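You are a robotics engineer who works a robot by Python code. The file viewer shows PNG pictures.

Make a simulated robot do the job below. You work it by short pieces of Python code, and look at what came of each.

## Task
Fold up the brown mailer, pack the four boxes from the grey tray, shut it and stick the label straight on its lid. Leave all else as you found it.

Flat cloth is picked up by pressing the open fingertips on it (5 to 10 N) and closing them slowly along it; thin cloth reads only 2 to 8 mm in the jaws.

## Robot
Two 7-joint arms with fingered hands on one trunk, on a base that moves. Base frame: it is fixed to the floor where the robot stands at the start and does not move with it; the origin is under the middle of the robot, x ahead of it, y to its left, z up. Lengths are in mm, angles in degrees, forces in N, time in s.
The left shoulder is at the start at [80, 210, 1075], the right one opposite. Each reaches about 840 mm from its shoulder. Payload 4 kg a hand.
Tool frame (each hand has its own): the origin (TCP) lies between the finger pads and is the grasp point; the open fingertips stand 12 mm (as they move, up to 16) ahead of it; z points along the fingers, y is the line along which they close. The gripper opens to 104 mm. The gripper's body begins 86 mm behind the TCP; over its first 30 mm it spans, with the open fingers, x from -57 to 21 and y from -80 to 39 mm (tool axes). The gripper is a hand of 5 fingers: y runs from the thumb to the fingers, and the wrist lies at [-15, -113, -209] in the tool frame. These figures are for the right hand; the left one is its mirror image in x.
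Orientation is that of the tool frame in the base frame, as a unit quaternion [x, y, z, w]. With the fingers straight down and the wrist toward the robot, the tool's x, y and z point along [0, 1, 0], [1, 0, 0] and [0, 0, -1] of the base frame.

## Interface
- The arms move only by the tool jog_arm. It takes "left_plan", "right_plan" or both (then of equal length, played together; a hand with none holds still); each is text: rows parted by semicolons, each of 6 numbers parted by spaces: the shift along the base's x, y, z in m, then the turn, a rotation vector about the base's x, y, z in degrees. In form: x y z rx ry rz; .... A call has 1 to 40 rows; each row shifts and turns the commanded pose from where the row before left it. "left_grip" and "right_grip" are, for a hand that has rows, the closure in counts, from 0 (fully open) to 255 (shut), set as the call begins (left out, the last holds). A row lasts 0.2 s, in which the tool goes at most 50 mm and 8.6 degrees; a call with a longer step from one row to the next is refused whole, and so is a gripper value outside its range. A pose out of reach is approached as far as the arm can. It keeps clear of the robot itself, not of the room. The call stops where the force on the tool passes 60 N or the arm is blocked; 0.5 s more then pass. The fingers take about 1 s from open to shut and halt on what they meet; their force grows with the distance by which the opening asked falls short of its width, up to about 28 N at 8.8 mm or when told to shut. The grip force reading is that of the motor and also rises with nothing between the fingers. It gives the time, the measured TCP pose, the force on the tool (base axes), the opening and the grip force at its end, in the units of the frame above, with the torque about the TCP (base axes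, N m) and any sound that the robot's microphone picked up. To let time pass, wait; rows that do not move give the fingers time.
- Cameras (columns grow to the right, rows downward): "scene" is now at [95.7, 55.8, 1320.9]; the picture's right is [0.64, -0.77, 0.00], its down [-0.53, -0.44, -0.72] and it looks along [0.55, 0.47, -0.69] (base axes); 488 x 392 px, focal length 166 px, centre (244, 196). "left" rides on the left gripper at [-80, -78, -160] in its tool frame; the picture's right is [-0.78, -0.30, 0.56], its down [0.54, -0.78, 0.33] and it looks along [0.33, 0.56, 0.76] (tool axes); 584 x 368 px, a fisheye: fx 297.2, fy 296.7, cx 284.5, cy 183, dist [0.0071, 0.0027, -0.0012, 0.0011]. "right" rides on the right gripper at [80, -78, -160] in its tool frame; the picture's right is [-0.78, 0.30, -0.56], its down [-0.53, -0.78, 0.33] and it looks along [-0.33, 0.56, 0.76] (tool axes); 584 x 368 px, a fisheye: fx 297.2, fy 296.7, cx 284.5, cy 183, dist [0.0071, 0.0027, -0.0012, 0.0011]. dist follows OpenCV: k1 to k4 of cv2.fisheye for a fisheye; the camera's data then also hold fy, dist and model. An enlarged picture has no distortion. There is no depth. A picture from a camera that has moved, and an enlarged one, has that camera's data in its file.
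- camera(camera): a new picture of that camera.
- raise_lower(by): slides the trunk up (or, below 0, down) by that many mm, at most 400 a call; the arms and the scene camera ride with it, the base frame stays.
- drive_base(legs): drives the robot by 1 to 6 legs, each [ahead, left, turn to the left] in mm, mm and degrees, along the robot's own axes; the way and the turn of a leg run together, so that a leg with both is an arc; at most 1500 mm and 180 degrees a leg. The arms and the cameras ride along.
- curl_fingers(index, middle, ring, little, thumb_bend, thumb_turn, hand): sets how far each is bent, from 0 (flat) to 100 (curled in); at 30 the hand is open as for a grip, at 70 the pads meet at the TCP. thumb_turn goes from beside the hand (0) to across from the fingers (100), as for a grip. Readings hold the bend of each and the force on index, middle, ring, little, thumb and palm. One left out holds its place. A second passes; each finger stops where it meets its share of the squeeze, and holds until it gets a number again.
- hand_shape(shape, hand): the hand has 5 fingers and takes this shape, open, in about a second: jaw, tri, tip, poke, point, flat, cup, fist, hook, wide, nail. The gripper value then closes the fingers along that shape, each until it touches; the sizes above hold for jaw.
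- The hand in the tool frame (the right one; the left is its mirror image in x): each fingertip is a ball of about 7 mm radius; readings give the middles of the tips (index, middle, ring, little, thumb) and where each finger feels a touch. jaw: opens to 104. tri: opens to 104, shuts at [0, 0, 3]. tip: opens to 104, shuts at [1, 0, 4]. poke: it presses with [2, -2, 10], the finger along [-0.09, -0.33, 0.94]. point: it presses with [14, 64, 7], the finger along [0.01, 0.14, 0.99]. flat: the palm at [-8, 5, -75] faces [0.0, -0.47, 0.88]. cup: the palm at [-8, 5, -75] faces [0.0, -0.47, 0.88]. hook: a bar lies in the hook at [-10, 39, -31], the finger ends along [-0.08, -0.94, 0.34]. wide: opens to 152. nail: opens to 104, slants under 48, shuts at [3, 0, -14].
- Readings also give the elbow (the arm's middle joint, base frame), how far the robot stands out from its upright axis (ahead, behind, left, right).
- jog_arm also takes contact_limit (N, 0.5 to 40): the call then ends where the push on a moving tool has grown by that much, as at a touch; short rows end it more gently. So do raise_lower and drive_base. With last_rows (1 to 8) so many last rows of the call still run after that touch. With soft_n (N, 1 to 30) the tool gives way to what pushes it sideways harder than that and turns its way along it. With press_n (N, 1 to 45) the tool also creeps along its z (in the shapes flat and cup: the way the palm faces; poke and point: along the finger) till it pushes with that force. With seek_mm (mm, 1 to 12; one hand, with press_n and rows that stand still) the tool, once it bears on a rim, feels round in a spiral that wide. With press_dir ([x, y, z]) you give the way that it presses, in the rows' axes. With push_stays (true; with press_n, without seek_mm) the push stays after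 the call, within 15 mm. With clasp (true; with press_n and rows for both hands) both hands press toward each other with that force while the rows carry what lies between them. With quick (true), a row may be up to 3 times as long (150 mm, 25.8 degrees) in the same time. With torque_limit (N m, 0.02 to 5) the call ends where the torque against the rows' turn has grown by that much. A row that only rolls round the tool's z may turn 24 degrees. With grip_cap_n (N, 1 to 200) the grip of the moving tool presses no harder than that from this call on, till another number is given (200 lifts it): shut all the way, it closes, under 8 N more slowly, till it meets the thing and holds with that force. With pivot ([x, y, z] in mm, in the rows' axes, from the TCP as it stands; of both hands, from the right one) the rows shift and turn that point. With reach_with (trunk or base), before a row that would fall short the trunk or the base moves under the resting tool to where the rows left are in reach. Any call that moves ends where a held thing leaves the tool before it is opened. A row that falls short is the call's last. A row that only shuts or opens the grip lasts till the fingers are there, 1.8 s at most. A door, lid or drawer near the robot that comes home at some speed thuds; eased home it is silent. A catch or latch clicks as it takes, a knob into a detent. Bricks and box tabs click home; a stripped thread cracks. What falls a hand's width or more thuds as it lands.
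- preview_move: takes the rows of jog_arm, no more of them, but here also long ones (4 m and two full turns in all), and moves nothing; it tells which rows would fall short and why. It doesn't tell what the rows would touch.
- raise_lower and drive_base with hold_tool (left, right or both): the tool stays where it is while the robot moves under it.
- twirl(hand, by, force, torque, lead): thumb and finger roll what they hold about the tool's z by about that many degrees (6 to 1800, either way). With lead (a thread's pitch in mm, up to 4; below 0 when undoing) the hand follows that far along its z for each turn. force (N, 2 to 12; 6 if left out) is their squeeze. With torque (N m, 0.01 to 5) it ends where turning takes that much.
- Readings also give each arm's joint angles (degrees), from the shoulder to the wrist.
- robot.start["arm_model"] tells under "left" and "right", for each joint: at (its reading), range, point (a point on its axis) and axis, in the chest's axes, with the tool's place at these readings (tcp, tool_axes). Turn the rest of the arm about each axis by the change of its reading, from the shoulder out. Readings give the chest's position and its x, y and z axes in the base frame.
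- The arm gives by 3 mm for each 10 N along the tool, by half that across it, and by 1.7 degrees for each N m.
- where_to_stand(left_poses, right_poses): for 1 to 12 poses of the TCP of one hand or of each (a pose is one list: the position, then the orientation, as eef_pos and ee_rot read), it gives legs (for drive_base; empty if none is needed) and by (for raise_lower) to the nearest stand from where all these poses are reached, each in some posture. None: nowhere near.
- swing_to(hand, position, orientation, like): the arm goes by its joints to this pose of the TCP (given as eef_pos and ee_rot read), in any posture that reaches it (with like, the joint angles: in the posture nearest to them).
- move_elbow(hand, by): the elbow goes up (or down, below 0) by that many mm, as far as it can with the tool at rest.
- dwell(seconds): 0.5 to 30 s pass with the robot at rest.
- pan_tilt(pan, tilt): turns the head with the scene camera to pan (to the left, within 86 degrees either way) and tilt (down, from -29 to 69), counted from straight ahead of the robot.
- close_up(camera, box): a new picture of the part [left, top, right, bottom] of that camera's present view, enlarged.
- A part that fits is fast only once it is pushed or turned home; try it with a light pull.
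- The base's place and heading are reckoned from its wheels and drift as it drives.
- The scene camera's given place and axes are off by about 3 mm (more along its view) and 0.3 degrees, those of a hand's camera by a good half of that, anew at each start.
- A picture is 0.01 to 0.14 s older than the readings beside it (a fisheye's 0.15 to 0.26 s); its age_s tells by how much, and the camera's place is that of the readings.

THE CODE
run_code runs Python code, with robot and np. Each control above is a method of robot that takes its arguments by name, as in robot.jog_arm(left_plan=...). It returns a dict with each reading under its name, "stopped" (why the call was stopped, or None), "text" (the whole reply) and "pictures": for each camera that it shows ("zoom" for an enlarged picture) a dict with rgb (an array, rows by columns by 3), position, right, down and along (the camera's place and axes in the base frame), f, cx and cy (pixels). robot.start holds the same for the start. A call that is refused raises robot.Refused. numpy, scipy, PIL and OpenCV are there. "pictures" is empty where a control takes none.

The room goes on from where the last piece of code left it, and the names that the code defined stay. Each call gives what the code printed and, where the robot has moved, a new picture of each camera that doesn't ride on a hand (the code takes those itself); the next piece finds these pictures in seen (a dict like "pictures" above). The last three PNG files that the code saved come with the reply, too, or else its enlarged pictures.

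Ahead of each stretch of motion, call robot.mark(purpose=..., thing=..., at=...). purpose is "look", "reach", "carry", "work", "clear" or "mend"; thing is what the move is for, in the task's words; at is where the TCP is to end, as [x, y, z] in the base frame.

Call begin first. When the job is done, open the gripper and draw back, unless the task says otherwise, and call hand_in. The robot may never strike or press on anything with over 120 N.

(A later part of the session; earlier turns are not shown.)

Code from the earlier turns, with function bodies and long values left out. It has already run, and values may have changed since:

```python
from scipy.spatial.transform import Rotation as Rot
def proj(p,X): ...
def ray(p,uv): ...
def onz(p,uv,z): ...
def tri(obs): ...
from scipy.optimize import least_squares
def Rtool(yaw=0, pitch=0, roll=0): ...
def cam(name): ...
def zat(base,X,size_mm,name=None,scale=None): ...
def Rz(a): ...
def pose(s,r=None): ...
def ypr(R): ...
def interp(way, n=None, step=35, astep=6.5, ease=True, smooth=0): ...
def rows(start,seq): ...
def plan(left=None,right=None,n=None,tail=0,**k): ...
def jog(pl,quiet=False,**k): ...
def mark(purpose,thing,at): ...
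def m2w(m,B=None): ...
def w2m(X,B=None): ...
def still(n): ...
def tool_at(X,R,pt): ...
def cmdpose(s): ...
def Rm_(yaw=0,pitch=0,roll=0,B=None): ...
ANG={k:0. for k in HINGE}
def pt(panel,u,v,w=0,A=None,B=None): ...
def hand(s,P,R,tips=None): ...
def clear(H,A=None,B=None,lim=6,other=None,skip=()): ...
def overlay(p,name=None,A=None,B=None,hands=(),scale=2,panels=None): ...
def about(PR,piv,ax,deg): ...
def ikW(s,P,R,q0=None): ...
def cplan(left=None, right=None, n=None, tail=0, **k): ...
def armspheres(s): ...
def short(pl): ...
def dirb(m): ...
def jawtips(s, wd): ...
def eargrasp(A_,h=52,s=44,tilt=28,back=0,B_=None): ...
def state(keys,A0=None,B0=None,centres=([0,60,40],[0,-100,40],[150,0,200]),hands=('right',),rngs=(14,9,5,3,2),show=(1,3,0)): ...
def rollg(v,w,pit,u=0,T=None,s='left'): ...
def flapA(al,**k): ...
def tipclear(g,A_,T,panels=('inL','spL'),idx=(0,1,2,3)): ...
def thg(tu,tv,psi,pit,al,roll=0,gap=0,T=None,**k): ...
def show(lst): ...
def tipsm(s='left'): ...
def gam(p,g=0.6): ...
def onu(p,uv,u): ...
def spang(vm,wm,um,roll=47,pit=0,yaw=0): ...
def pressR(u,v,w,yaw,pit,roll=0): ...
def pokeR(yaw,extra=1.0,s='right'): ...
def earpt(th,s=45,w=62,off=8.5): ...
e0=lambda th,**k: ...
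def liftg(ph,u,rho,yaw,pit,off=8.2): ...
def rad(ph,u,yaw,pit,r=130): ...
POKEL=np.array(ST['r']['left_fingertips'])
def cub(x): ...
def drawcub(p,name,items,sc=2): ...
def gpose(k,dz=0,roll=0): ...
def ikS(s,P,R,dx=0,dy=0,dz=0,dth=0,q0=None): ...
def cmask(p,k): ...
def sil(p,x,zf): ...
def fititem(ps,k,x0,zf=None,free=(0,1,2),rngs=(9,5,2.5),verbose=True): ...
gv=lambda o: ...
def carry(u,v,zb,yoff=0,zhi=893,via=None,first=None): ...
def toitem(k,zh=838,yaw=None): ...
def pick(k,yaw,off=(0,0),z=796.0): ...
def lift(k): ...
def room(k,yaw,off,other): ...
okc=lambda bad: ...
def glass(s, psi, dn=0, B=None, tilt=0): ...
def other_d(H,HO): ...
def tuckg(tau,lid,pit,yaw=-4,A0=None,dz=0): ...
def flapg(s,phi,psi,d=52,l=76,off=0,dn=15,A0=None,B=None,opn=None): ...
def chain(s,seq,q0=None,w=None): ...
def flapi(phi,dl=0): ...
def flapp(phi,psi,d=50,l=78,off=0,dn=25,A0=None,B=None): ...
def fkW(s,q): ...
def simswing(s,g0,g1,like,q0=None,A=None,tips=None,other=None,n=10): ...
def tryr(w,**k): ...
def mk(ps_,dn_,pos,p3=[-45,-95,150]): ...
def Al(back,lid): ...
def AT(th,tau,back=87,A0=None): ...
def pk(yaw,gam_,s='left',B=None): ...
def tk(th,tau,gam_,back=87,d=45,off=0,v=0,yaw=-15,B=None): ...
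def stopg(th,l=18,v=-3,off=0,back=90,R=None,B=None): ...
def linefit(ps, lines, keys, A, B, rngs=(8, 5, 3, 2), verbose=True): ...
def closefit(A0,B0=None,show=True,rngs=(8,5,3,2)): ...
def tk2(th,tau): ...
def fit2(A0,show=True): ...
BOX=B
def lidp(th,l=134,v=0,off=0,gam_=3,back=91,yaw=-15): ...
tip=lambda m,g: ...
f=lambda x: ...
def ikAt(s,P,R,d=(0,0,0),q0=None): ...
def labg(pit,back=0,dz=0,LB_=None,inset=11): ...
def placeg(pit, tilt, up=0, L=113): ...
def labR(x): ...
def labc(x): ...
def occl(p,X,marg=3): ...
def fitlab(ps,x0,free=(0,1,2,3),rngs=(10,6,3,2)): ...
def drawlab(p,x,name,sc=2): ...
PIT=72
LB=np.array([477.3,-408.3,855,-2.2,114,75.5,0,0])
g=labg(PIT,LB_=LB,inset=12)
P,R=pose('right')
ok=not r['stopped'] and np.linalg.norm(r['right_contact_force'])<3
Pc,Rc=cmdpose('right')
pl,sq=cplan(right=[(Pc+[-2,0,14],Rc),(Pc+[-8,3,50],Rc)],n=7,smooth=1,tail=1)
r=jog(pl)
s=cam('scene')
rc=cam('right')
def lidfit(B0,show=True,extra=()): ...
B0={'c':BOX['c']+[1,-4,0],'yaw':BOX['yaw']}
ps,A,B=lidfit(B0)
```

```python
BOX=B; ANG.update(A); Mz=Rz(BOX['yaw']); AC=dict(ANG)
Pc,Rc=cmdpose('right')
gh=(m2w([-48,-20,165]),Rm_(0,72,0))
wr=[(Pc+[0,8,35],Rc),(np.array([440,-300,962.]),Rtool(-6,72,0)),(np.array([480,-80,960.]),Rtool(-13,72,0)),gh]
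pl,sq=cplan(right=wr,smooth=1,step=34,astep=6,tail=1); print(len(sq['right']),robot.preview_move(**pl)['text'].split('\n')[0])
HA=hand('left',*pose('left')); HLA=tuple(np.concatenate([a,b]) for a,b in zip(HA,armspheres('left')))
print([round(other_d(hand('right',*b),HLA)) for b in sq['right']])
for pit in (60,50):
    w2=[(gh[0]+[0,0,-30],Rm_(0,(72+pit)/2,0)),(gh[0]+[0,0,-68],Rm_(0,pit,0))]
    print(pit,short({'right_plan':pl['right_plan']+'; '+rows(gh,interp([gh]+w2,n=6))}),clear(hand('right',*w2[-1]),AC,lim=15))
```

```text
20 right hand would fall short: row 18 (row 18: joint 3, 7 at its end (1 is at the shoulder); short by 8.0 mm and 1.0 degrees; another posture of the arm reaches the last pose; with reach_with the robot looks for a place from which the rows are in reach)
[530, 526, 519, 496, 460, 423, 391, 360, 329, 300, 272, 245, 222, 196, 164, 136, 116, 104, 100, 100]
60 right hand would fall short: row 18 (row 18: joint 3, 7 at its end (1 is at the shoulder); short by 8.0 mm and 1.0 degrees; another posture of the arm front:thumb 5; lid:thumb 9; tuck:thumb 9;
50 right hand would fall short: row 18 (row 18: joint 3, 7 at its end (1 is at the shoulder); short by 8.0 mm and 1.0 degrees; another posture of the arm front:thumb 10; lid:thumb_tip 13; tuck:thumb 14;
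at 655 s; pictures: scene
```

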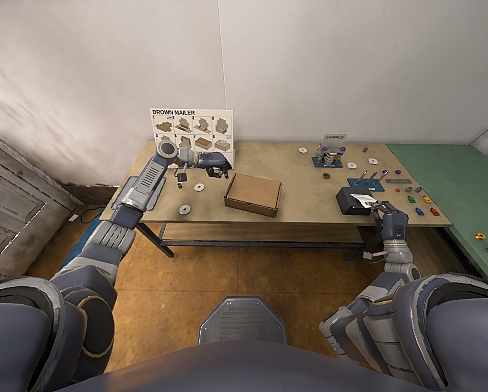

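```python
for pm,zm,pe_,ze in ((60,970,62,170),(52,975,60,170),(45,985,58,175),(38,990,55,175),(80,950,70,160),(88,950,70,160)):
    gh=(m2w([-46,-20,ze]),Rm_(0,pe_,0))
    wr=[(Pc+[0,8,40],Rc),(np.array([445,-290,zm]),Rtool(-6,(72+2*pm)/3,0)),(np.array([485,-100,zm]),Rtool(-13,pm,0)),gh]
    pl,sq=cplan(right=wr,smooth=1,step=34,astep=6,tail=1)
    w2=[(m2w([-46,-20,135]),Rm_(0,pe_,0)),(m2w([-46,-20,97]),Rm_(0,52,0)),(m2w([-110,-30,105]),Rm_(0,52,0))]
    print(pm,len(sq['right']),short({'right_plan':pl['right_plan']+'; '+rows(gh,interp([gh]+w2,n=8))}))
```

```text
60 21 right hand would fall short: row 20 (row 20: joint 3, 7 at its end (1 is at the shoulder); short by 5.0 mm and 1.0 degrees; another posture of the arm
52 21 every row is in reach
45 21 every row is in reach
38 21 every row is in reach
80 20 right hand would fall short: row 18 (row 18: joint 3, 7 at its end (1 is at the shoulder); short by 8.0 mm and 1.0 degrees; another posture of the arm
88 20 right hand would fall short: row 17, 18 (row 17: joint 2, 7 at its end (1 is at the shoulder); short by 10.0 mm and 1.0 degrees; another posture of th
at 655 s; pictures: scene
```

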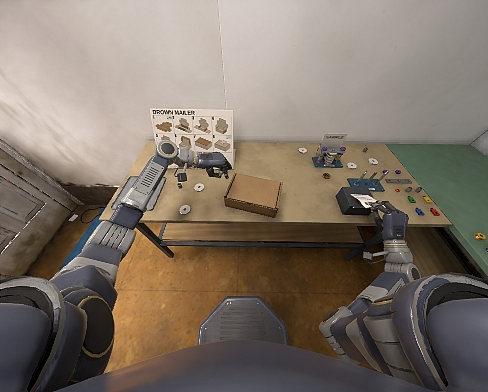

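```python
pm,zm,pe_,ze=47,985,66,172
gh=(m2w([-40,-20,ze]),Rm_(0,pe_,0))
wr=[(Pc+[0,8,42],Rc),(np.array([445,-290,zm]),Rtool(-6,(72+2*pm)/3,0)),(np.array([485,-100,zm]),Rtool(-13,pm,0)),gh]
pl,sq=cplan(right=wr,smooth=1,step=34,astep=6,tail=2); t=short(pl); print(t)
if 'every' in t:
    r=jog(pl); print(np.round(r['right_fingertips'],1).tolist())
    s=cam('scene'); zD=zat(s,m2w([5,-20,120]),280,'a.png'); zR=zat(cam('right'),m2w([10,-20,125]),240,'c.png'); zL=zat(cam('left'),m2w([0,-20,125]),240,'b.png')
```

```text
every row is in reach
t 660.1 stopped: None
  right P [499.7  43.1 954.2] ypr [-14.8  67.2  -1.2] F [ 0.1 -0.3  0.2] T [ 0.04 -0.02  0.02] w 0.0 ff [3.4, 3.2, 0.0, 0.0, 6.8, 0.1] q [ 77. -40. -76.  88.  -3.  30. -38.] elb [-35.  84. 972.]
   left_mean force : [-0.05, 0.05, -0.3]
   right_mean force : [0.23, -0.06, 0.02]
   right_touch : [[6.6, 1.0, 3.0], [-8.4, -0.6, 2.7], None, None, [0.0, -1.1, 3.3]]
   right joints allow a turn about the tool's z of : [240.0, -310.0]
[[8.6, 2.4, 3.3], [-8.3, 4.5, 4.2], [-24.9, -4.3, -66.5], [-37.3, -6.3, -71.0], [0.3, -5.7, 1.7]]
at 660 s; pictures: scene, a.png, c.png, b.png
```

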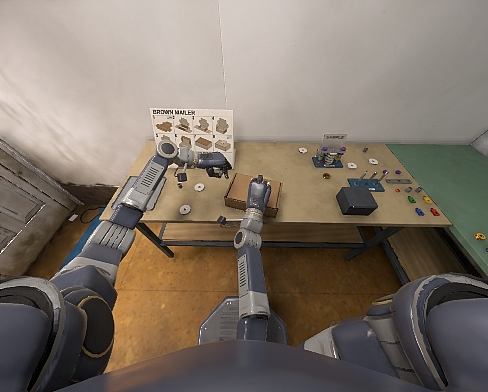

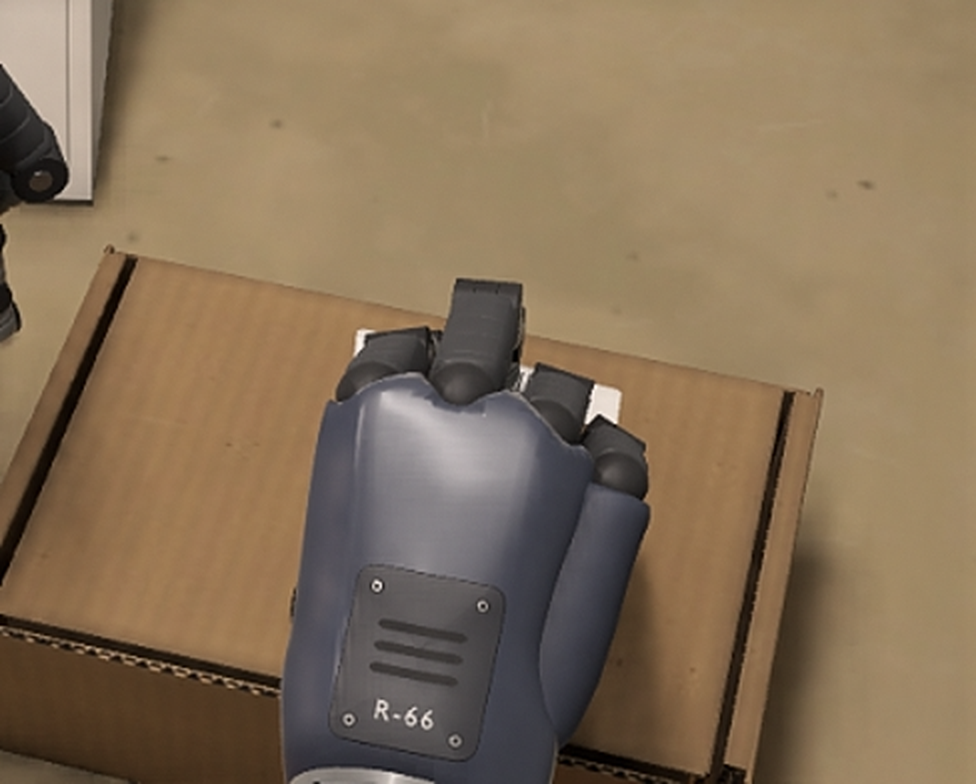

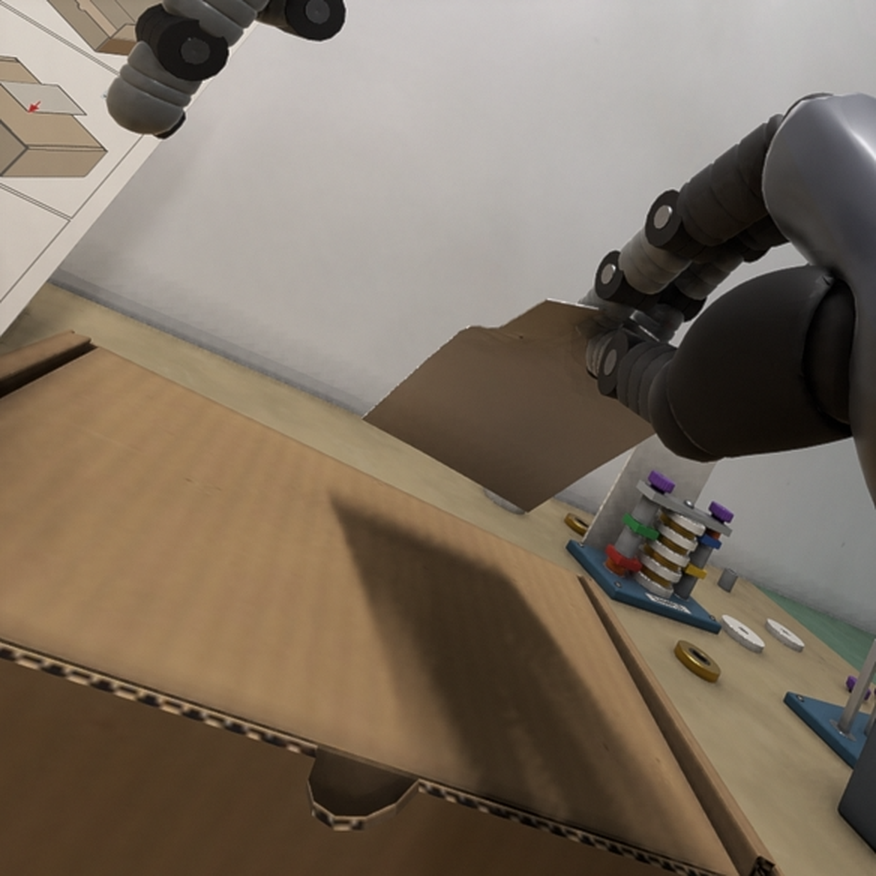

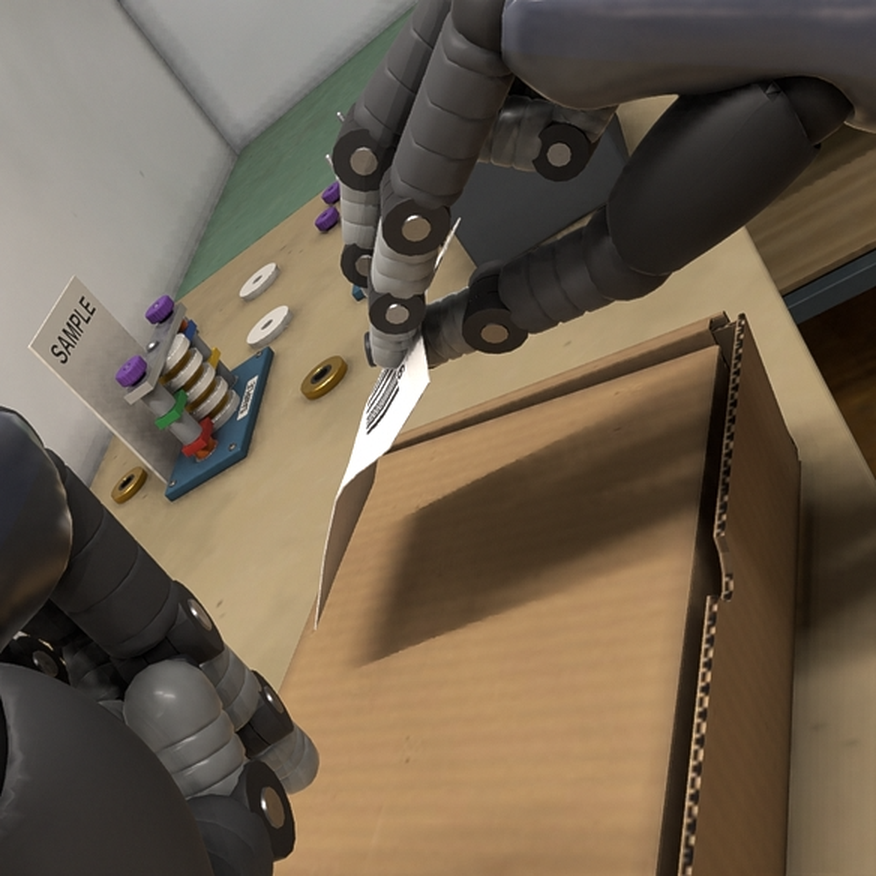

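```python
FL=tri([(zR,np.array([363,417])/1.5),(zL,np.array([316,630])/1.5),(zD,np.array([358,329])/2)])
FR=tri([(zR,np.array([526,512])/1.5),(zD,np.array([620,389])/2)])
NL=tri([(zR,np.array([547,299])/1.5),(zL,np.array([430,380])/1.5)])
for n,(X,res) in (('FL',FL),('FR',FR),('NL',NL)): print(n,np.round(w2m(X),1),np.round(res,1))
print(np.round(proj(zL,FR[0])*1.5),np.linalg.norm(FL[0]-FR[0]),np.linalg.norm(FL[0]-NL[0]))
o=zL['position']; d=ray(zL,np.array([460,218])/1.5)
from scipy.optimize import brentq
tt=np.linspace(150,450,600); XX=o+tt[:,None]*d; e=np.abs(np.linalg.norm(XX-NL[0],axis=1)-74.5); e[tt<np.linalg.norm(NL[0]-o)]=99; NR=XX[e.argmin()]; print('NR',np.round(w2m(NR),1))
tipsm('right')
# the lid corners as these same cameras see them
for nm,obs in (('lid FL',[(zR,np.array([97,347])/1.5),(zD,np.array([137,257])/2)]),('lid FR',[(zR,np.array([578,578])/1.5),(zD,np.array([783,391])/2),(zL,np.array([381,456])/1.5)])):
    X,res=tri(obs); print(nm,np.round(w2m(X),1),np.round(res,1))
```

```text
FL [ 31.5  22.5 106.1] [1.2 0.4 1.4]
FR [ 39.4 -55.4  98.5] [2.4 2.4]
NL [-53.3  11.6 169.6] [0.6 0.6]
[373. 486.] 78.58214672375216 106.44856031357736
NR [-44.9 -62.2 173.6]
right tips m [[-37.0, -12.0, 173.0], [-35.0, -28.0, 175.0], [-104.0, -46.0, 194.0], [-108.0, -58.0, 195.0], [-42.0, -20.0, 166.0]] touch [[-38.0, -14.0, 172.0], [-39.0, -29.0, 171.0], None, None, [-38.0, -20.0, 170.0]]
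lid FL [ 71.3 106.8  77.8] [0.3 0.3]
lid FR [  69.2 -105.3   77.5] [1.  0.9 1.4]
at 660 s; pictures: none, as the robot has not moved
```

```python
Pc,Rc=cmdpose('right'); P,R=pose('right'); piv=P+R@[0,0,3]
n=Mz@[np.sin(np.radians(33)),0,np.cos(np.radians(33))]
g=about((Pc,Rc),piv,n,-6.3); g=(g[0]+Mz@[17,8,-13],g[1]); print(np.round(ypr(Mz.T@g[1]),1))
pl,sq=cplan(right=[g],n=5,tail=2); t=short(pl); print(t)
# the later lay-down, to be sure it is in reach
g2=about(g,g[0],Mz@[0,1,0],5); g2=(g2[0]+Mz@[-17,0,-52],g2[1]); g3=(g2[0]+Mz@[-70,-20,5],g2[1])
print(short({'right_plan':pl['right_plan']+'; '+rows(g,interp([g,g2,g3],n=8))}),np.round(w2m(g2[0])),clear(hand('right',*g2),AC,lim=20))
if 'every' in t:
    r=jog(pl)
    s=cam('scene'); zD=zat(s,m2w([25,-20,100]),280,'a.png'); zR=zat(cam('right'),m2w([30,-20,100]),260,'c.png'); zL=zat(cam('left'),m2w([20,-20,105]),240,'b.png')
```

```text
[-5.2 66.  -2.8]
every row is in reach
every row is in reach [-40. -12. 107.] front:thumb 15; lid:thumb 18; tuck:thumb 18;
t 661.6 stopped: None
  right P [518.3  45.7 942.1] ypr [-20.3  67.6  -4.8] F [-0.8 -0.2  0.4] T [-0.02  0.01 -0.01] w 0.0 ff [3.7, 2.7, 0.0, 0.0, 6.3, 0.0] q [ 86. -44. -80.  79.  -6.  38. -44.] elb [ -8. 102. 983.]
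   left_mean force : [0.38, 0.23, 0.24]
   right_mean force : [-0.12, 0.0, -0.4]
   right_touch : [[7.0, 1.1, 3.1], [-8.3, -0.5, 2.9], None, None, [-0.1, -0.1, 3.0]]
   right joints allow a turn about the tool's z of : [90.0, -170.0]
at 662 s; pictures: scene, a.png, c.png, b.png
```

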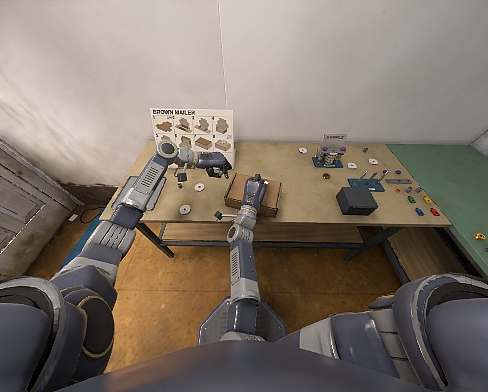

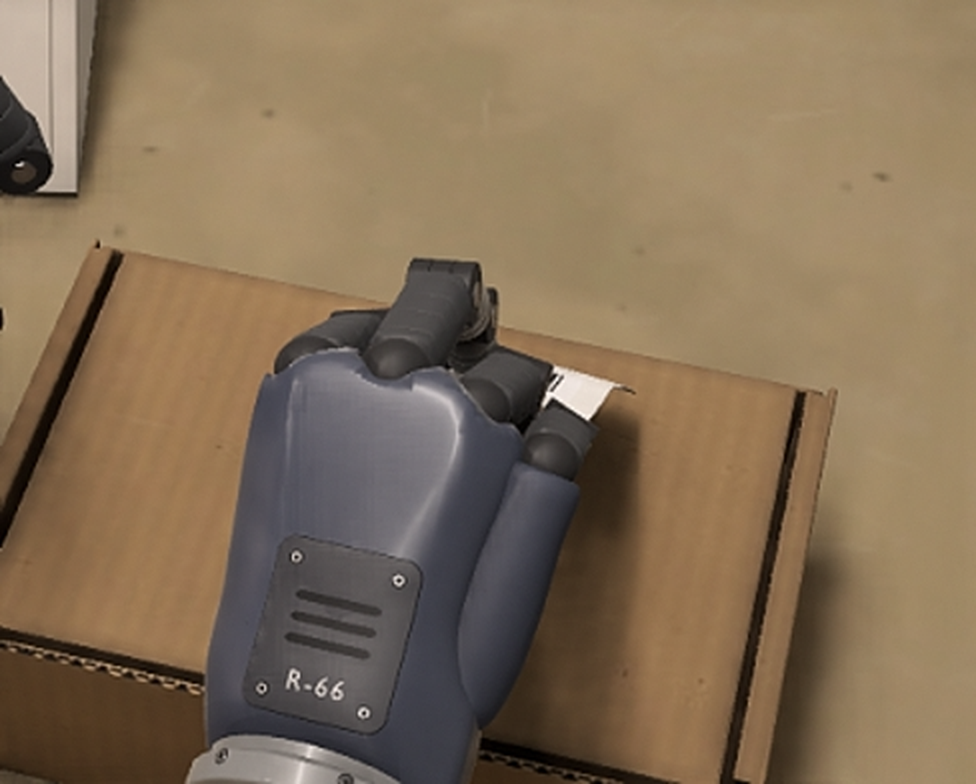

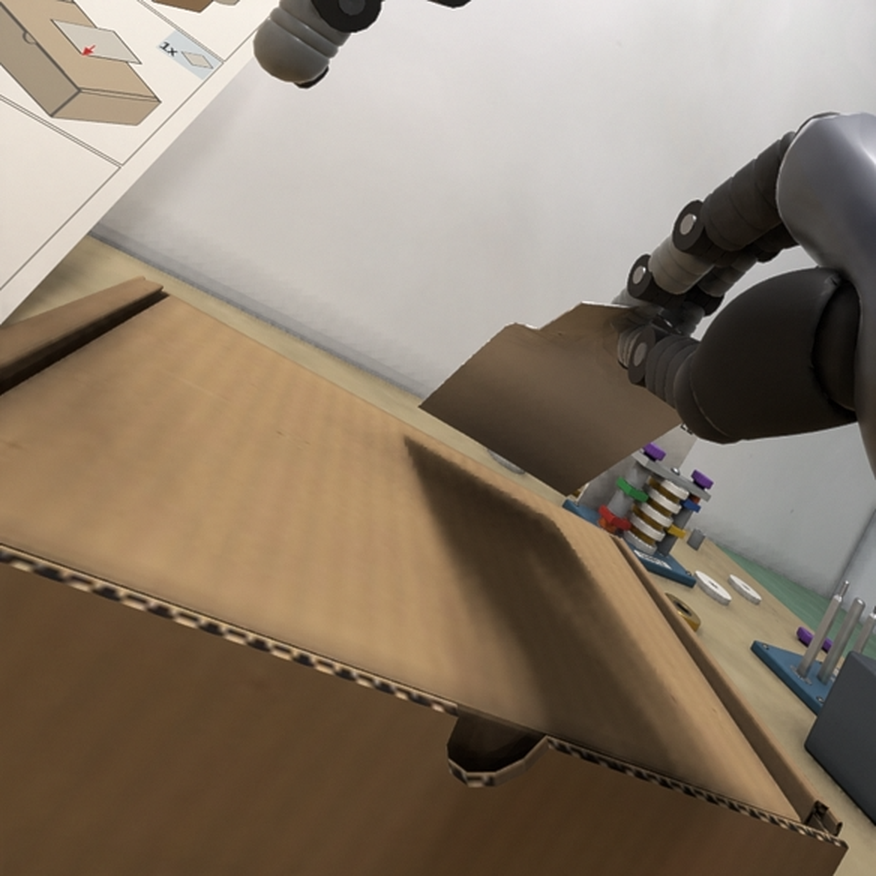

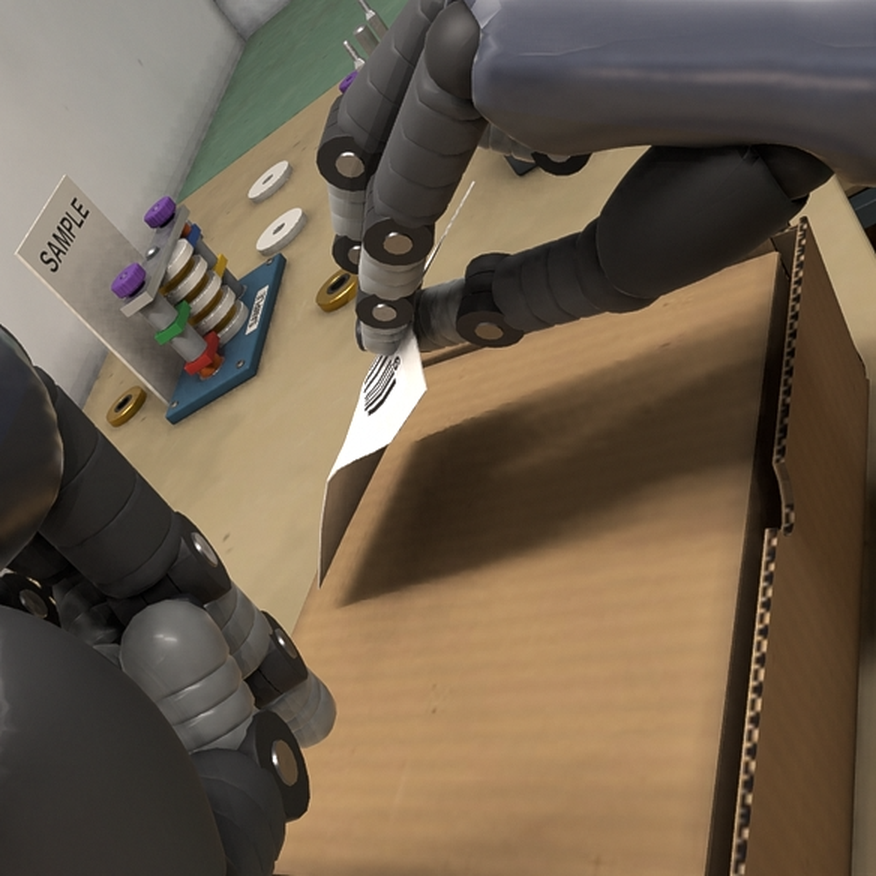

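```python
def camfix(p,pairs,sc):
    # small turn and shift of a camera so that known box corners fall where they are seen
    def mk(x):
        Q=Rot.from_rotvec(np.radians(x[:3])).as_matrix(); q=dict(p); q['position']=np.array(p['position'])+x[3:]
        for k in ('right','down','along'): q[k]=Q@np.array(p[k])
        return q
    def f(x):
        q=mk(x); return np.r_[np.concatenate([(proj(q,X)-np.array(uv)/sc)*np.linalg.norm(X-q['position'])/q['f']/0.5 for X,uv in pairs]),x[:3]/0.5,x[3:]/2.5]
    so=least_squares(f,np.zeros(6)); print(p['name'],np.round(so.x,1),np.round(so.fun[:-6]*0.5,1)); return mk(so.x)
c=lambda a,b: pt('lid',a,b,-1.2,AC)
cR=camfix(zR,[(c(150.5,107),(169,296)),(c(150.5,-107),(613,538)),(c(299.5,-107),(796,816))],1.5)
cD=camfix(zD,[(c(150.5,107),(124,252)),(c(150.5,-107),(797,390))],2)
cL=camfix(zL,[(c(299.5,-107),(778,254))],1.5)
FL=tri([(cR,np.array([419,406])/1.5),(cL,np.array([319,587])/1.5)]); FR=tri([(cR,np.array([566,497])/1.5),(cD,np.array([635,393])/2)]); NL=tri([(cR,np.array([582,302])/1.5),(cL,np.array([427,390])/1.5)])
for n_,(X,res) in (('FL',FL),('FR',FR),('NL',NL)): print(n_,np.round(w2m(X),1),np.round(res,1))
o=cL['position']; d=ray(cL,np.array([474,182])/1.5); XX=o+tt[:,None]*d; e=np.abs(np.linalg.norm(XX-NL[0],axis=1)-74.5); e[tt<np.linalg.norm(NL[0]-o)]=99; NR=XX[e.argmin()]; print('NR',np.round(w2m(NR),1))
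print(np.linalg.norm(FL[0]-FR[0]),np.linalg.norm(FL[0]-NL[0]),np.linalg.norm(FR[0]-NR)); print(np.round(w2m(c(150.5,0)),1),np.round(w2m(c(299.5,0)),1)); tipsm('right')
```

```text
right [ 0.2 -0.6  1.2 -7.4 -4.1 -4.1] [ 0.9  0.7 -2.4 -1.9  1.3  1. ]
scene [-0.1 -0.1  0.   0.8 -0.1 -0.6] [ 0.1  0.  -0.1 -0.1]
left [ 0.  -0.   0.   0.2  0.1 -0.1] [-0.  0.]
FL [55.5 13.7 88.1] [0.3 0.3]
FR [ 49.8 -60.6  86.2] [0.3 0.3]
NL [-32.7  15.4 151. ] [0.8 0.8]
NR [-30.8 -58.8 159.2]
74.50842613227333 108.33115217356047 108.74447333883283
[75.8 -0.  74.9] [-73.1   0.   70.1]
right tips m [[-19.0, -5.0, 160.0], [-19.0, -20.0, 164.0], [-89.0, -31.0, 184.0], [-94.0, -43.0, 184.0], [-24.0, -13.0, 154.0]] touch [[-20.0, -6.0, 159.0], [-22.0, -21.0, 159.0], None, None, [-21.0, -13.0, 159.0]]
at 662 s; pictures: none, as the robot has not moved
```

```python
cR=camfix(zR,[(c(150.5,107),(169,296)),(c(150.5,-107),(613,538))],1.5)
FL=tri([(cR,np.array([419,406])/1.5),(cL,np.array([319,587])/1.5)]); FR=tri([(cR,np.array([566,497])/1.5),(cD,np.array([635,393])/2)]); NL=tri([(cR,np.array([582,302])/1.5),(cL,np.array([427,390])/1.5)])
for n_,(X,res) in (('FL',FL),('FR',FR),('NL',NL)): print(n_,np.round(w2m(X),1),np.round(res,1))
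e=np.abs(np.linalg.norm(XX-NL[0],axis=1)-74.5); e[tt<np.linalg.norm(NL[0]-o)]=99; NR=XX[e.argmin()]; print('NR',np.round(w2m(NR),1))
print(np.linalg.norm(FL[0]-FR[0]),np.linalg.norm(FL[0]-NL[0]),np.linalg.norm(FR[0]-NR))
print(np.round(proj(cR,c(299.5,-107))*1.5),np.round(proj(cL,FR[0])*1.5),np.round(proj(cL,c(150.5,-107))*1.5))
overlay(cR,'a.png',AC,scale=1.5,panels=('lid','front','outR','outL')); overlay(cL,'b.png',AC,scale=1.5,panels=('lid','front','outR','outL'))
```

```text
right [ 0.1  0.3  0.2  2.1 -1.3 -2.1] [ 0.1  0.1 -0.1 -0.1]
FL [53.5 15.9 89.3] [1.1 1.1]
FR [ 51.9 -59.6  85.5] [1.1 1.1]
NL [-34.5  19.8 151.9] [1.2 1.2]
NR [-33.5 -53.9 161.4]
75.54811791726144 108.02186256573863 114.45037664265921
[813. 841.] [393. 430.] [394. 379.]
at 662 s; pictures: a.png, b.png
```

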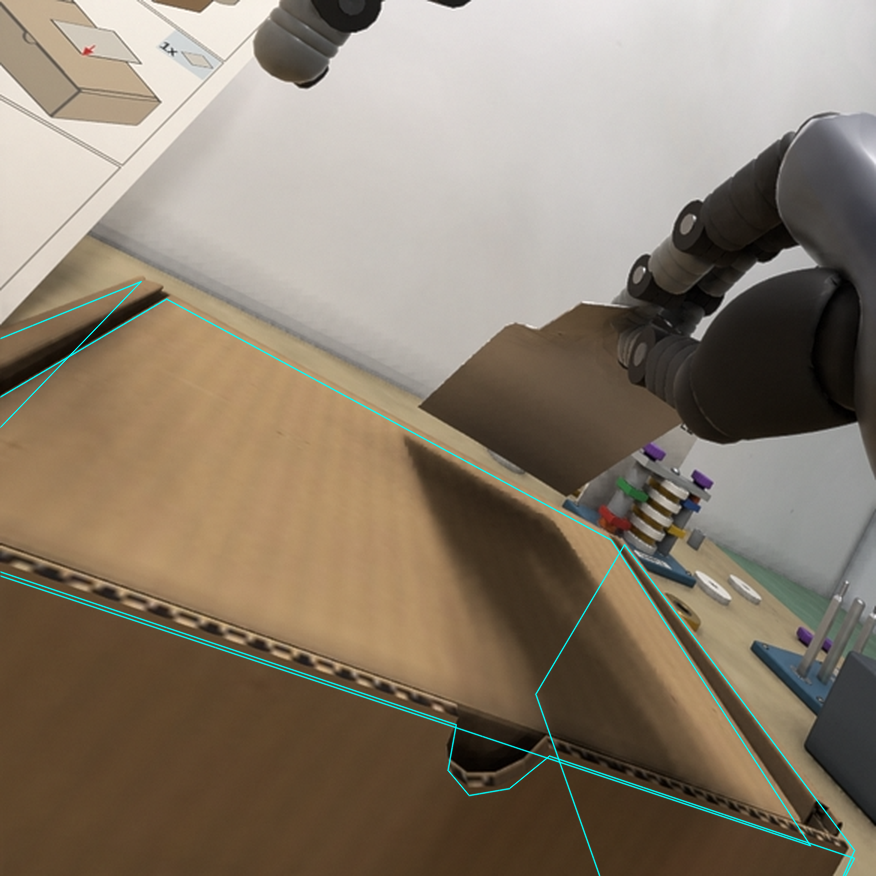

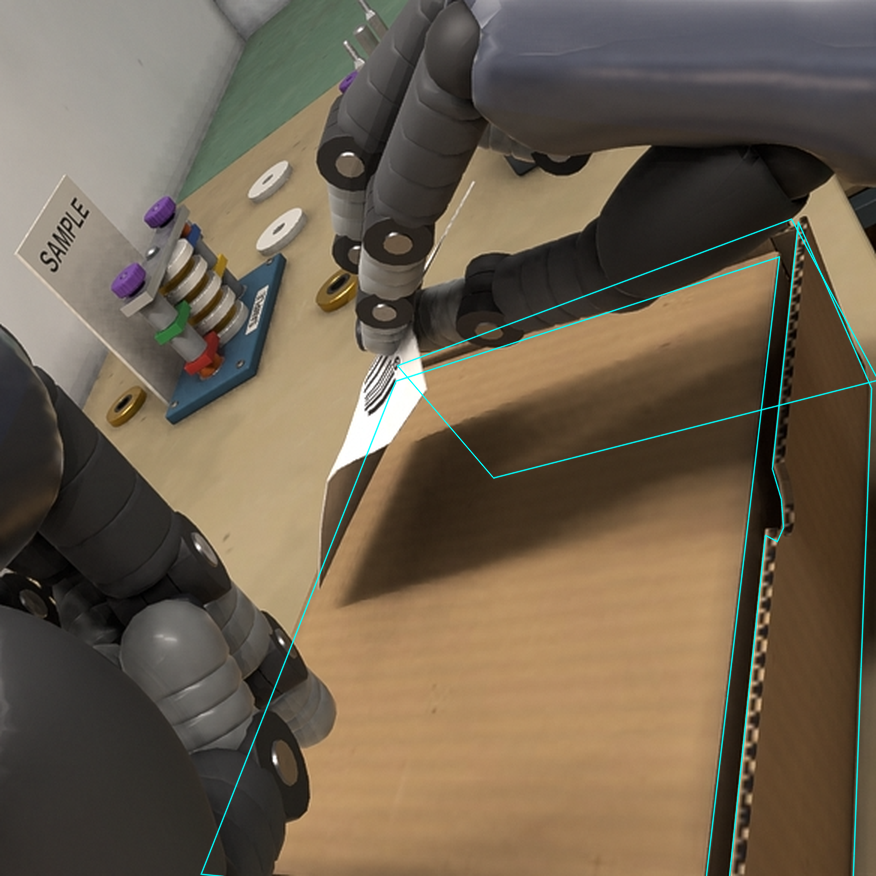

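```python
def plane(p,a,b,sc): n=np.cross(ray(p,np.array(a)/sc),ray(p,np.array(b)/sc)); return n/np.linalg.norm(n)
zl2=zat(cam('left'),m2w([52,-20,87]),110,'a.png'); zr2=zat(cam('right'),m2w([52,-20,87]),130,'b.png')
for nm,pa,pb in (('raw',zL,zR),('fixed',cL,cR)):
    d=np.cross(plane(pa,(319,587),(384,448),1.5),plane(pb,(419,406),(566,497),1.5)); d=Mz.T@d; d/=d[1]; print(nm,'far edge du/dv, dw/dv deg',np.degrees(np.arctan(d[[0,2]])))
    d=np.cross(plane(pa,(319,585),(262,722),1.5),plane(pb,(169,296),(613,538),1.5)); d=Mz.T@d; d/=d[1]; print(nm,'lid rear edge',np.degrees(np.arctan(d[[0,2]])))
```

```text
raw far edge du/dv, dw/dv deg [3.239 1.473]
raw lid rear edge [ 2.243 -0.503]
fixed far edge du/dv, dw/dv deg [3.301 1.426]
fixed lid rear edge [ 2.313 -0.559]
at 662 s; pictures: a.png, b.png
```

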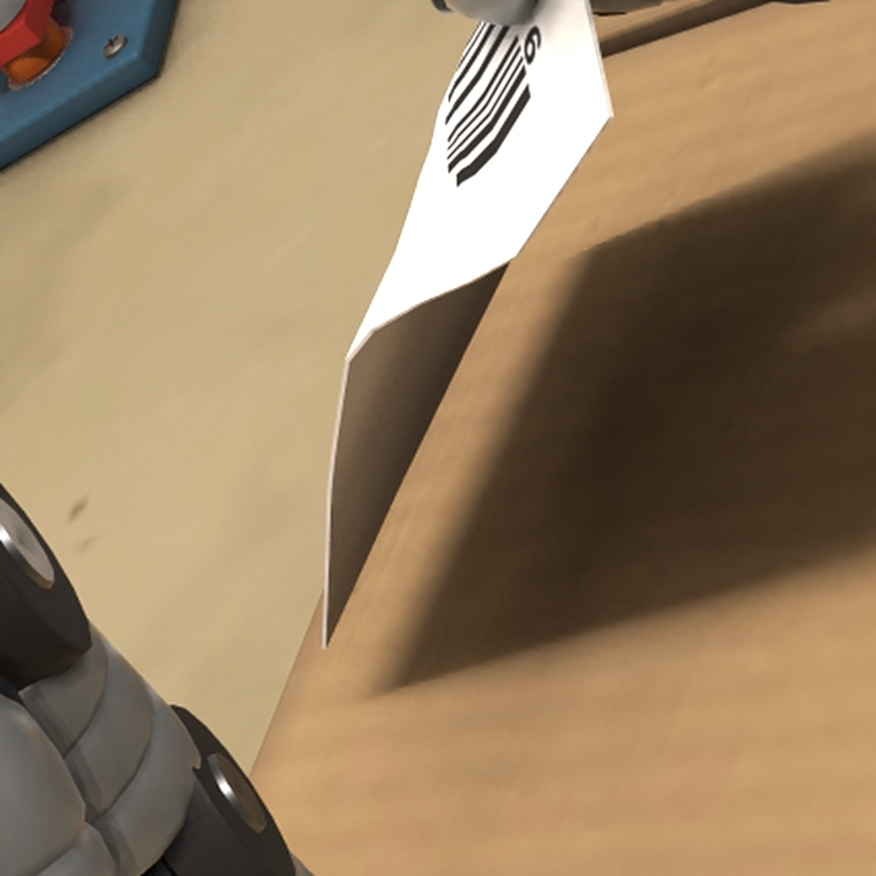

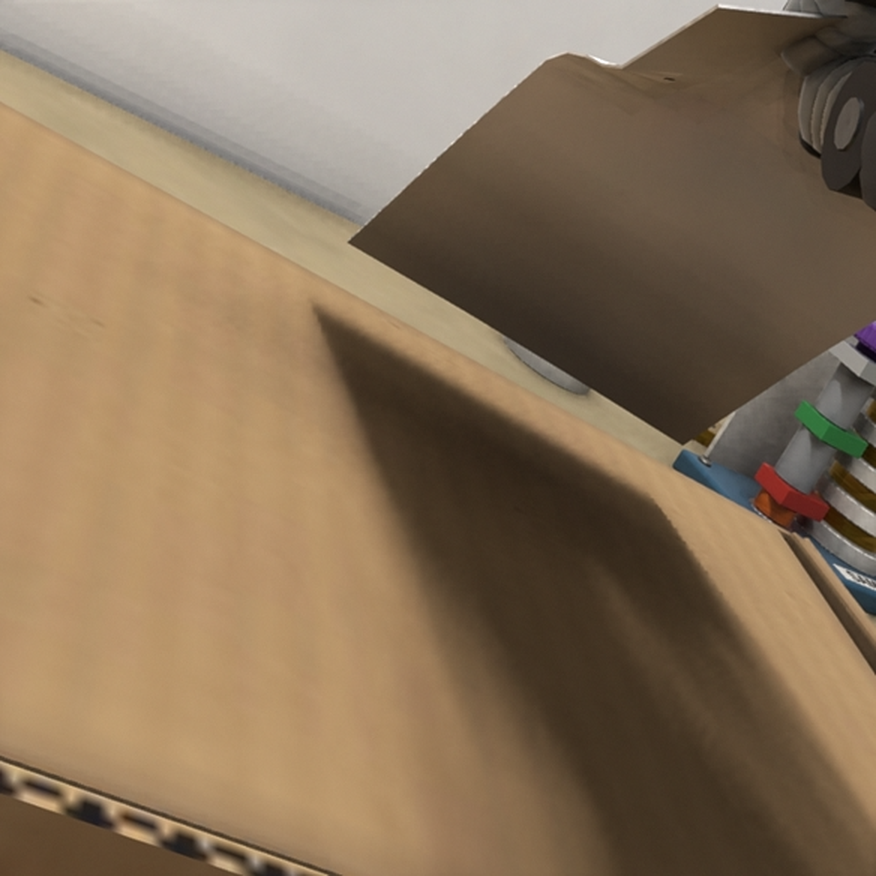

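```python
Pc,Rc=cmdpose('right'); P,R=pose('right'); E=m2w([52.7,-22,87.3])
g=about((Pc,Rc),E,[0,0,1],2.3); g=about(g,E,Mz@[1,0,0],-1.6); g1=(g[0]+Mz@[5.3,2,-6],g[1]); g2=(g1[0]+[0,0,-6.5],g1[1])
m2=w2m(g2[0]+g2[1]@[0,0,3]-(Pc-P)); print(m2)
ch=np.hypot(58-m2[0],m2[2]-74.8); a0=np.degrees(np.arctan2(m2[2]-74.8,58-m2[0])); print(ch,a0)
W_=[g1,g2]
for a,c_,dp in ((36,ch-0.5,0),(28,ch-1.2,1),(20,ch-2.5,2.5)):
    m=np.array([58-c_*np.cos(np.radians(a)),m2[1],74.8+c_*np.sin(np.radians(a))]); gg=about(g2,g2[0]+g2[1]@[0,0,3],Mz@[0,1,0],dp); W_.append((gg[0]+Mz@(m-m2),gg[1])); print(np.round(m,1),clear(hand('right',*W_[-1]),AC,lim=20))
c0=(Pc,Rc); sr=interp([c0,g1],n=3)+interp([g1]+W_[1:],n=11,smooth=1); sr+=sr[-1:]*2
pl={'right_plan':rows(c0,sr)}; t=short(pl); print(t)
if 'every' in t:
    r=jog(pl)
    s=cam('scene'); zD=zat(s,m2w([10,-20,80]),260,'a.png'); zR=zat(cam('right'),m2w([10,-20,85]),200,'c.png'); zL=zat(cam('left'),m2w([10,-20,85]),220,'b.png')
```

```text
[-16.102 -12.025 146.215]
102.91369417298405 43.94244122365564
[-24.9 -12.  135. ] 
[-31.8 -12.  122.6] 
[-36.4 -12.  109.1] front:thumb 14; lid:thumb 18; tuck:thumb 19;
every row is in reach
t 664.9 stopped: None
  right P [504.2  50.9 891.7] ypr [-17.6  64.9  -6.4] F [-0.2 -0.5  0.2] T [-0.02 -0.01  0.02] w 0.0 ff [3.8, 2.2, 0.1, 0.0, 5.5, 0.1] q [ 82. -40. -76.  76.  -5.  39. -42.] elb [-12.  85. 969.]
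   left_mean force : [0.2, 0.13, -0.03]
   right_mean force : [-0.15, 0.25, 0.36]
   right_touch : [[7.1, -0.4, 3.0], [-9.8, -1.1, 3.0], None, None, [-0.1, -1.1, 3.3]]
   right joints allow a turn about the tool's z of : [240.0, -240.0]
at 665 s; pictures: scene, a.png, c.png, b.png
```

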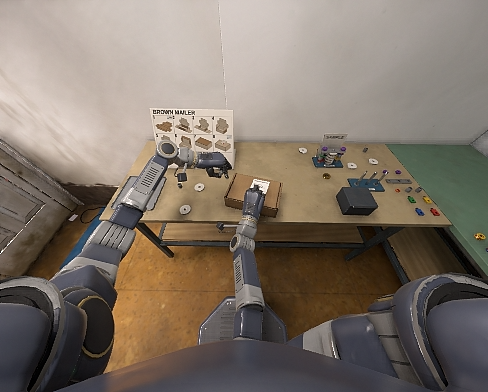

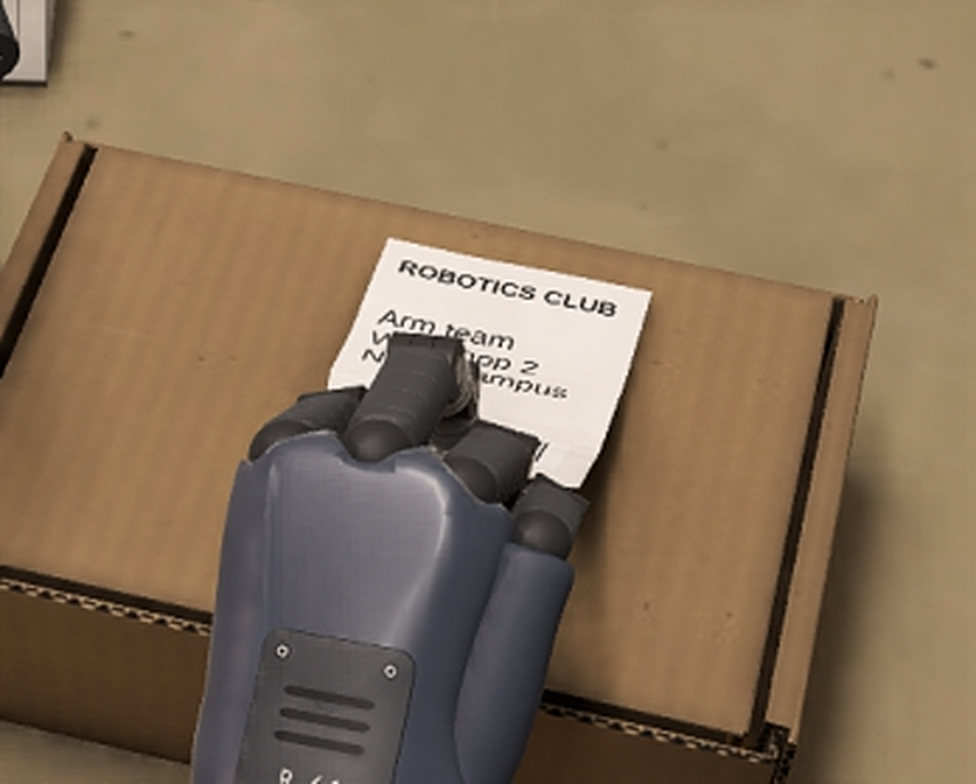

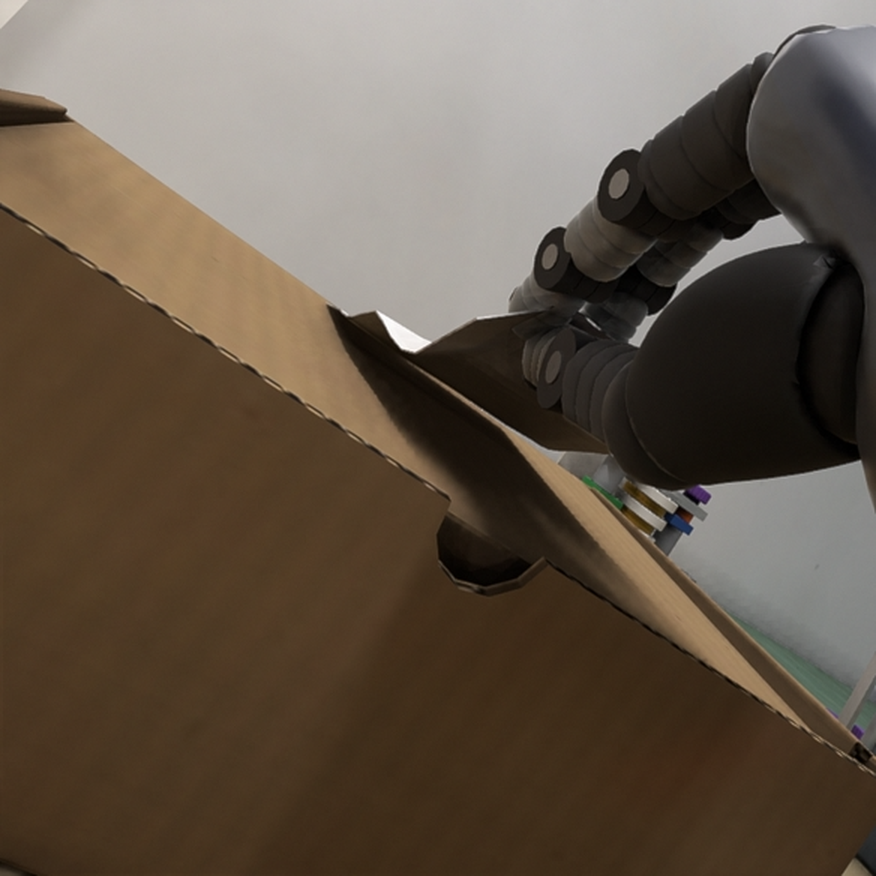

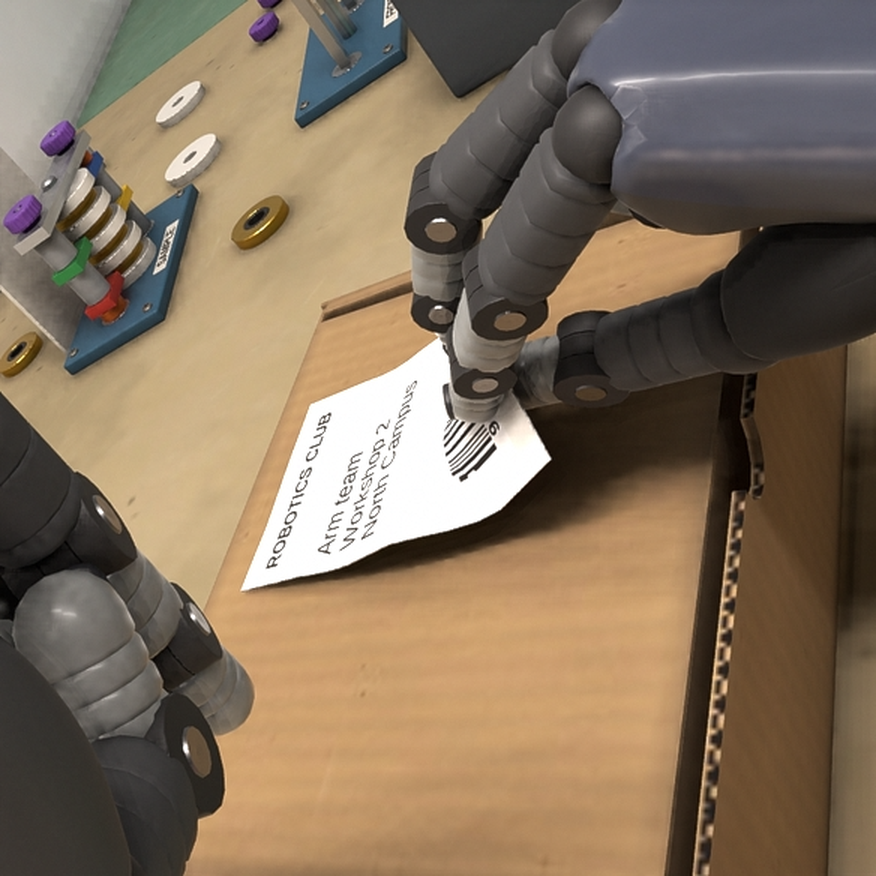

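```python
def om(p,uv,sc,w=74.8): return w2m(onz(p,np.array(uv)/sc,782+w))
a,b,c1,c2=[om(zD,u,2) for u in ((389,238),(653,291),(98,148),(834,295))]
print(np.round([a,b,c1,c2],1)); ang=lambda a,b: np.degrees(np.arctan2(b[0]-a[0],a[1]-b[1])); print(ang(a,b),ang(c1,c2))
a2,b2=[om(zL,u,1.5) for u in ((240,591),(309,405))]; print(np.round([a2,b2],1),ang(a2,b2))
e1,e2=[om(zL,u,1.5) for u in ((206,603),(321,320))]; print(np.round([e1,e2],1),ang(e1,e2))
HR=hand('right',*pose('right'))
for ya,gm in ((-60,0),(-70,0),(-80,0)):
    g=tool_at(m2w([47,-20,83]),pk(ya,gm),POKEL[0]); H=hand('left',*g); q,e,er,el=ikW('left',*g); print(ya,np.round(q),round(e,1),round(other_d(H,HR)))
```

```text
[[  61.7   17.9   74.8]
 [  62.1  -57.5   74.8]
 [  73.5  107.6   74.8]
 [  74.5 -106.1   74.8]]
0.3270936235614119 0.2631949638368883
[[ 63.6  14.7  74.8]
 [ 64.5 -63.4  74.8]] 0.6883616220448777
[[  76.8   17.3   74.8]
 [  75.5 -110.2   74.8]] -0.5902253804702475
-60 [ -6.  63. -31.  23.  85. -62. -75.] 0.0 32
-70 [-11.  73. -23.   2.  84. -71. -92.] 16.0 42
-80 [ -19.   87.  -29.    2.   92.  -80. -112.] 193.7 51
at 665 s; pictures: none, as the robot has not moved
```

```python
def pk2(yaw,lean): return pokeR(yaw,s='left')@Rot.from_euler('x',-lean,degrees=True).as_matrix()
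HRA=tuple(np.concatenate([a,b]) for a,b in zip(HR,armspheres('right')))
for ya,le in ((-55,10),(-60,10),(-65,10),(-60,16),(-68,16)):
    o=[]
    for m in ([50,8,83],[50,-20,83],[50,-48,83]):
        g=tool_at(m2w(m),pk2(ya,le),POKEL[0]); H=hand('left',*g); q,e,er,el=ikW('left',*g); o.append((round(q[3]),round(e,1),round(other_d(H,HRA))))
    print(ya,le,np.round(ypr(Mz.T@g[1])),o,clear(H,AC,lim=15))
```

```text
-55 10 [-55.  30.  -5.] [(30, np.float64(0.0), 48), (32, np.float64(0.0), 28), (33, np.float64(0.0), 15)] lid:index_tip 2;
-60 10 [-60.  30.  -5.] [(19, np.float64(0.0), 52), (22, np.float64(0.0), 34), (24, np.float64(0.0), 23)] lid:index_tip 2;
-65 10 [-65.  30.  -5.] [(2, np.float64(22.8), 57), (5, np.float64(0.0), 39), (9, np.float64(0.0), 28)] lid:index_tip 2;
-60 16 [-60.  36.  -5.] [(17, np.float64(0.0), 53), (20, np.float64(0.0), 34), (22, np.float64(0.0), 22)] lid:index_tip 2;
-68 16 [-68.  36.  -5.] [(2, np.float64(48.7), 60), (2, np.float64(23.7), 43), (2, np.float64(8.6), 31)] lid:index_tip 2;
at 665 s; pictures: none, as the robot has not moved
```

```python
Rk=pk2(-54,9); gk=lambda m: tool_at(m2w(m),Rk,POKEL[0])
wl=[gk([15,50,128]),gk([48,-8,102]),gk([51,-17,85.5])]
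pl,sq=cplan(left=wl,smooth=1,step=26,astep=6,tail=1); t=short(pl); print(t,[round(other_d(hand('left',*g),HRA)) for g in sq['left']])
if 'every' in t:
    mark('work','label',wl[-1][0])
    r=jog(pl); tipsm('left')
    r=jog({'left_plan':still(5)},press_n=7,press_dir=[0,0,-1],push_stays=True); tipsm('left')
    s=cam('scene'); zD=zat(s,m2w([10,-20,80]),260,'a.png'); zR=zat(cam('right'),m2w([10,-20,85]),200,'c.png'); zL=zat(cam('left'),m2w([10,-20,80]),200,'b.png')
```

```text
every row is in reach [92, 84, 75, 67, 61, 54, 44, 36, 31, 29, 29]
t 668.2 stopped: None
  left P [591.8  23.8 870.6] ypr [-69.9  29.4  -4.9] F [ 0.3 -0.1 -0.2] T [-0.01  0.03 -0.01] w 0.2 ff [0.1, 0.0, 0.0, 0.0, 0.0, 0.1] q [  3.  56. -45.  35. 102. -51. -74.] elb [ 268.  341. 1017.]
   right_touch : [[7.3, -0.2, 2.5], [-9.0, -1.7, 3.2], None, None, [0.1, -1.3, 3.5]]
   left joints allow a turn about the tool's z of : [20.0, -20.0]
left tips m [[50.0, -14.0, 86.0], [47.0, 15.0, 127.0], [57.0, 30.0, 130.0], [63.0, 42.0, 135.0], [37.0, 3.0, 123.0]] touch []
t 669.7 stopped: None
  left P [590.5  23.5 865.7] ypr [-70.   29.6  -5. ] F [-3.8  1.4  7.8] T [-0.03  0.    0.01] w 0.2 ff [8.6, 0.0, 0.1, 0.0, 0.1, 0.1] q [  2.  56. -44.  33. 102. -52. -76.] elb [ 268.  338. 1016.]
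   left_mean force : [-1.43, 0.38, 4.74]
   left_still pressing with : 7
   left_touch : [[-0.4, 1.3, 10.7], None, None, None, None]
   right_mean force : [0.76, 0.3, -0.44]
   right_touch : [[7.4, -0.7, 3.8], [-8.6, -0.6, 2.7], None, None, [0.2, -1.1, 3.0]]
   left joints allow a turn about the tool's z of : [20.0, -20.0]
left tips m [[51.0, -17.0, 81.0], [46.0, 14.0, 122.0], [56.0, 29.0, 125.0], [62.0, 41.0, 130.0], [36.0, 3.0, 118.0]] touch [[55.0, -20.0, 75.0], None, None, None, None]
at 670 s; pictures: scene, a.png, c.png, b.png
```

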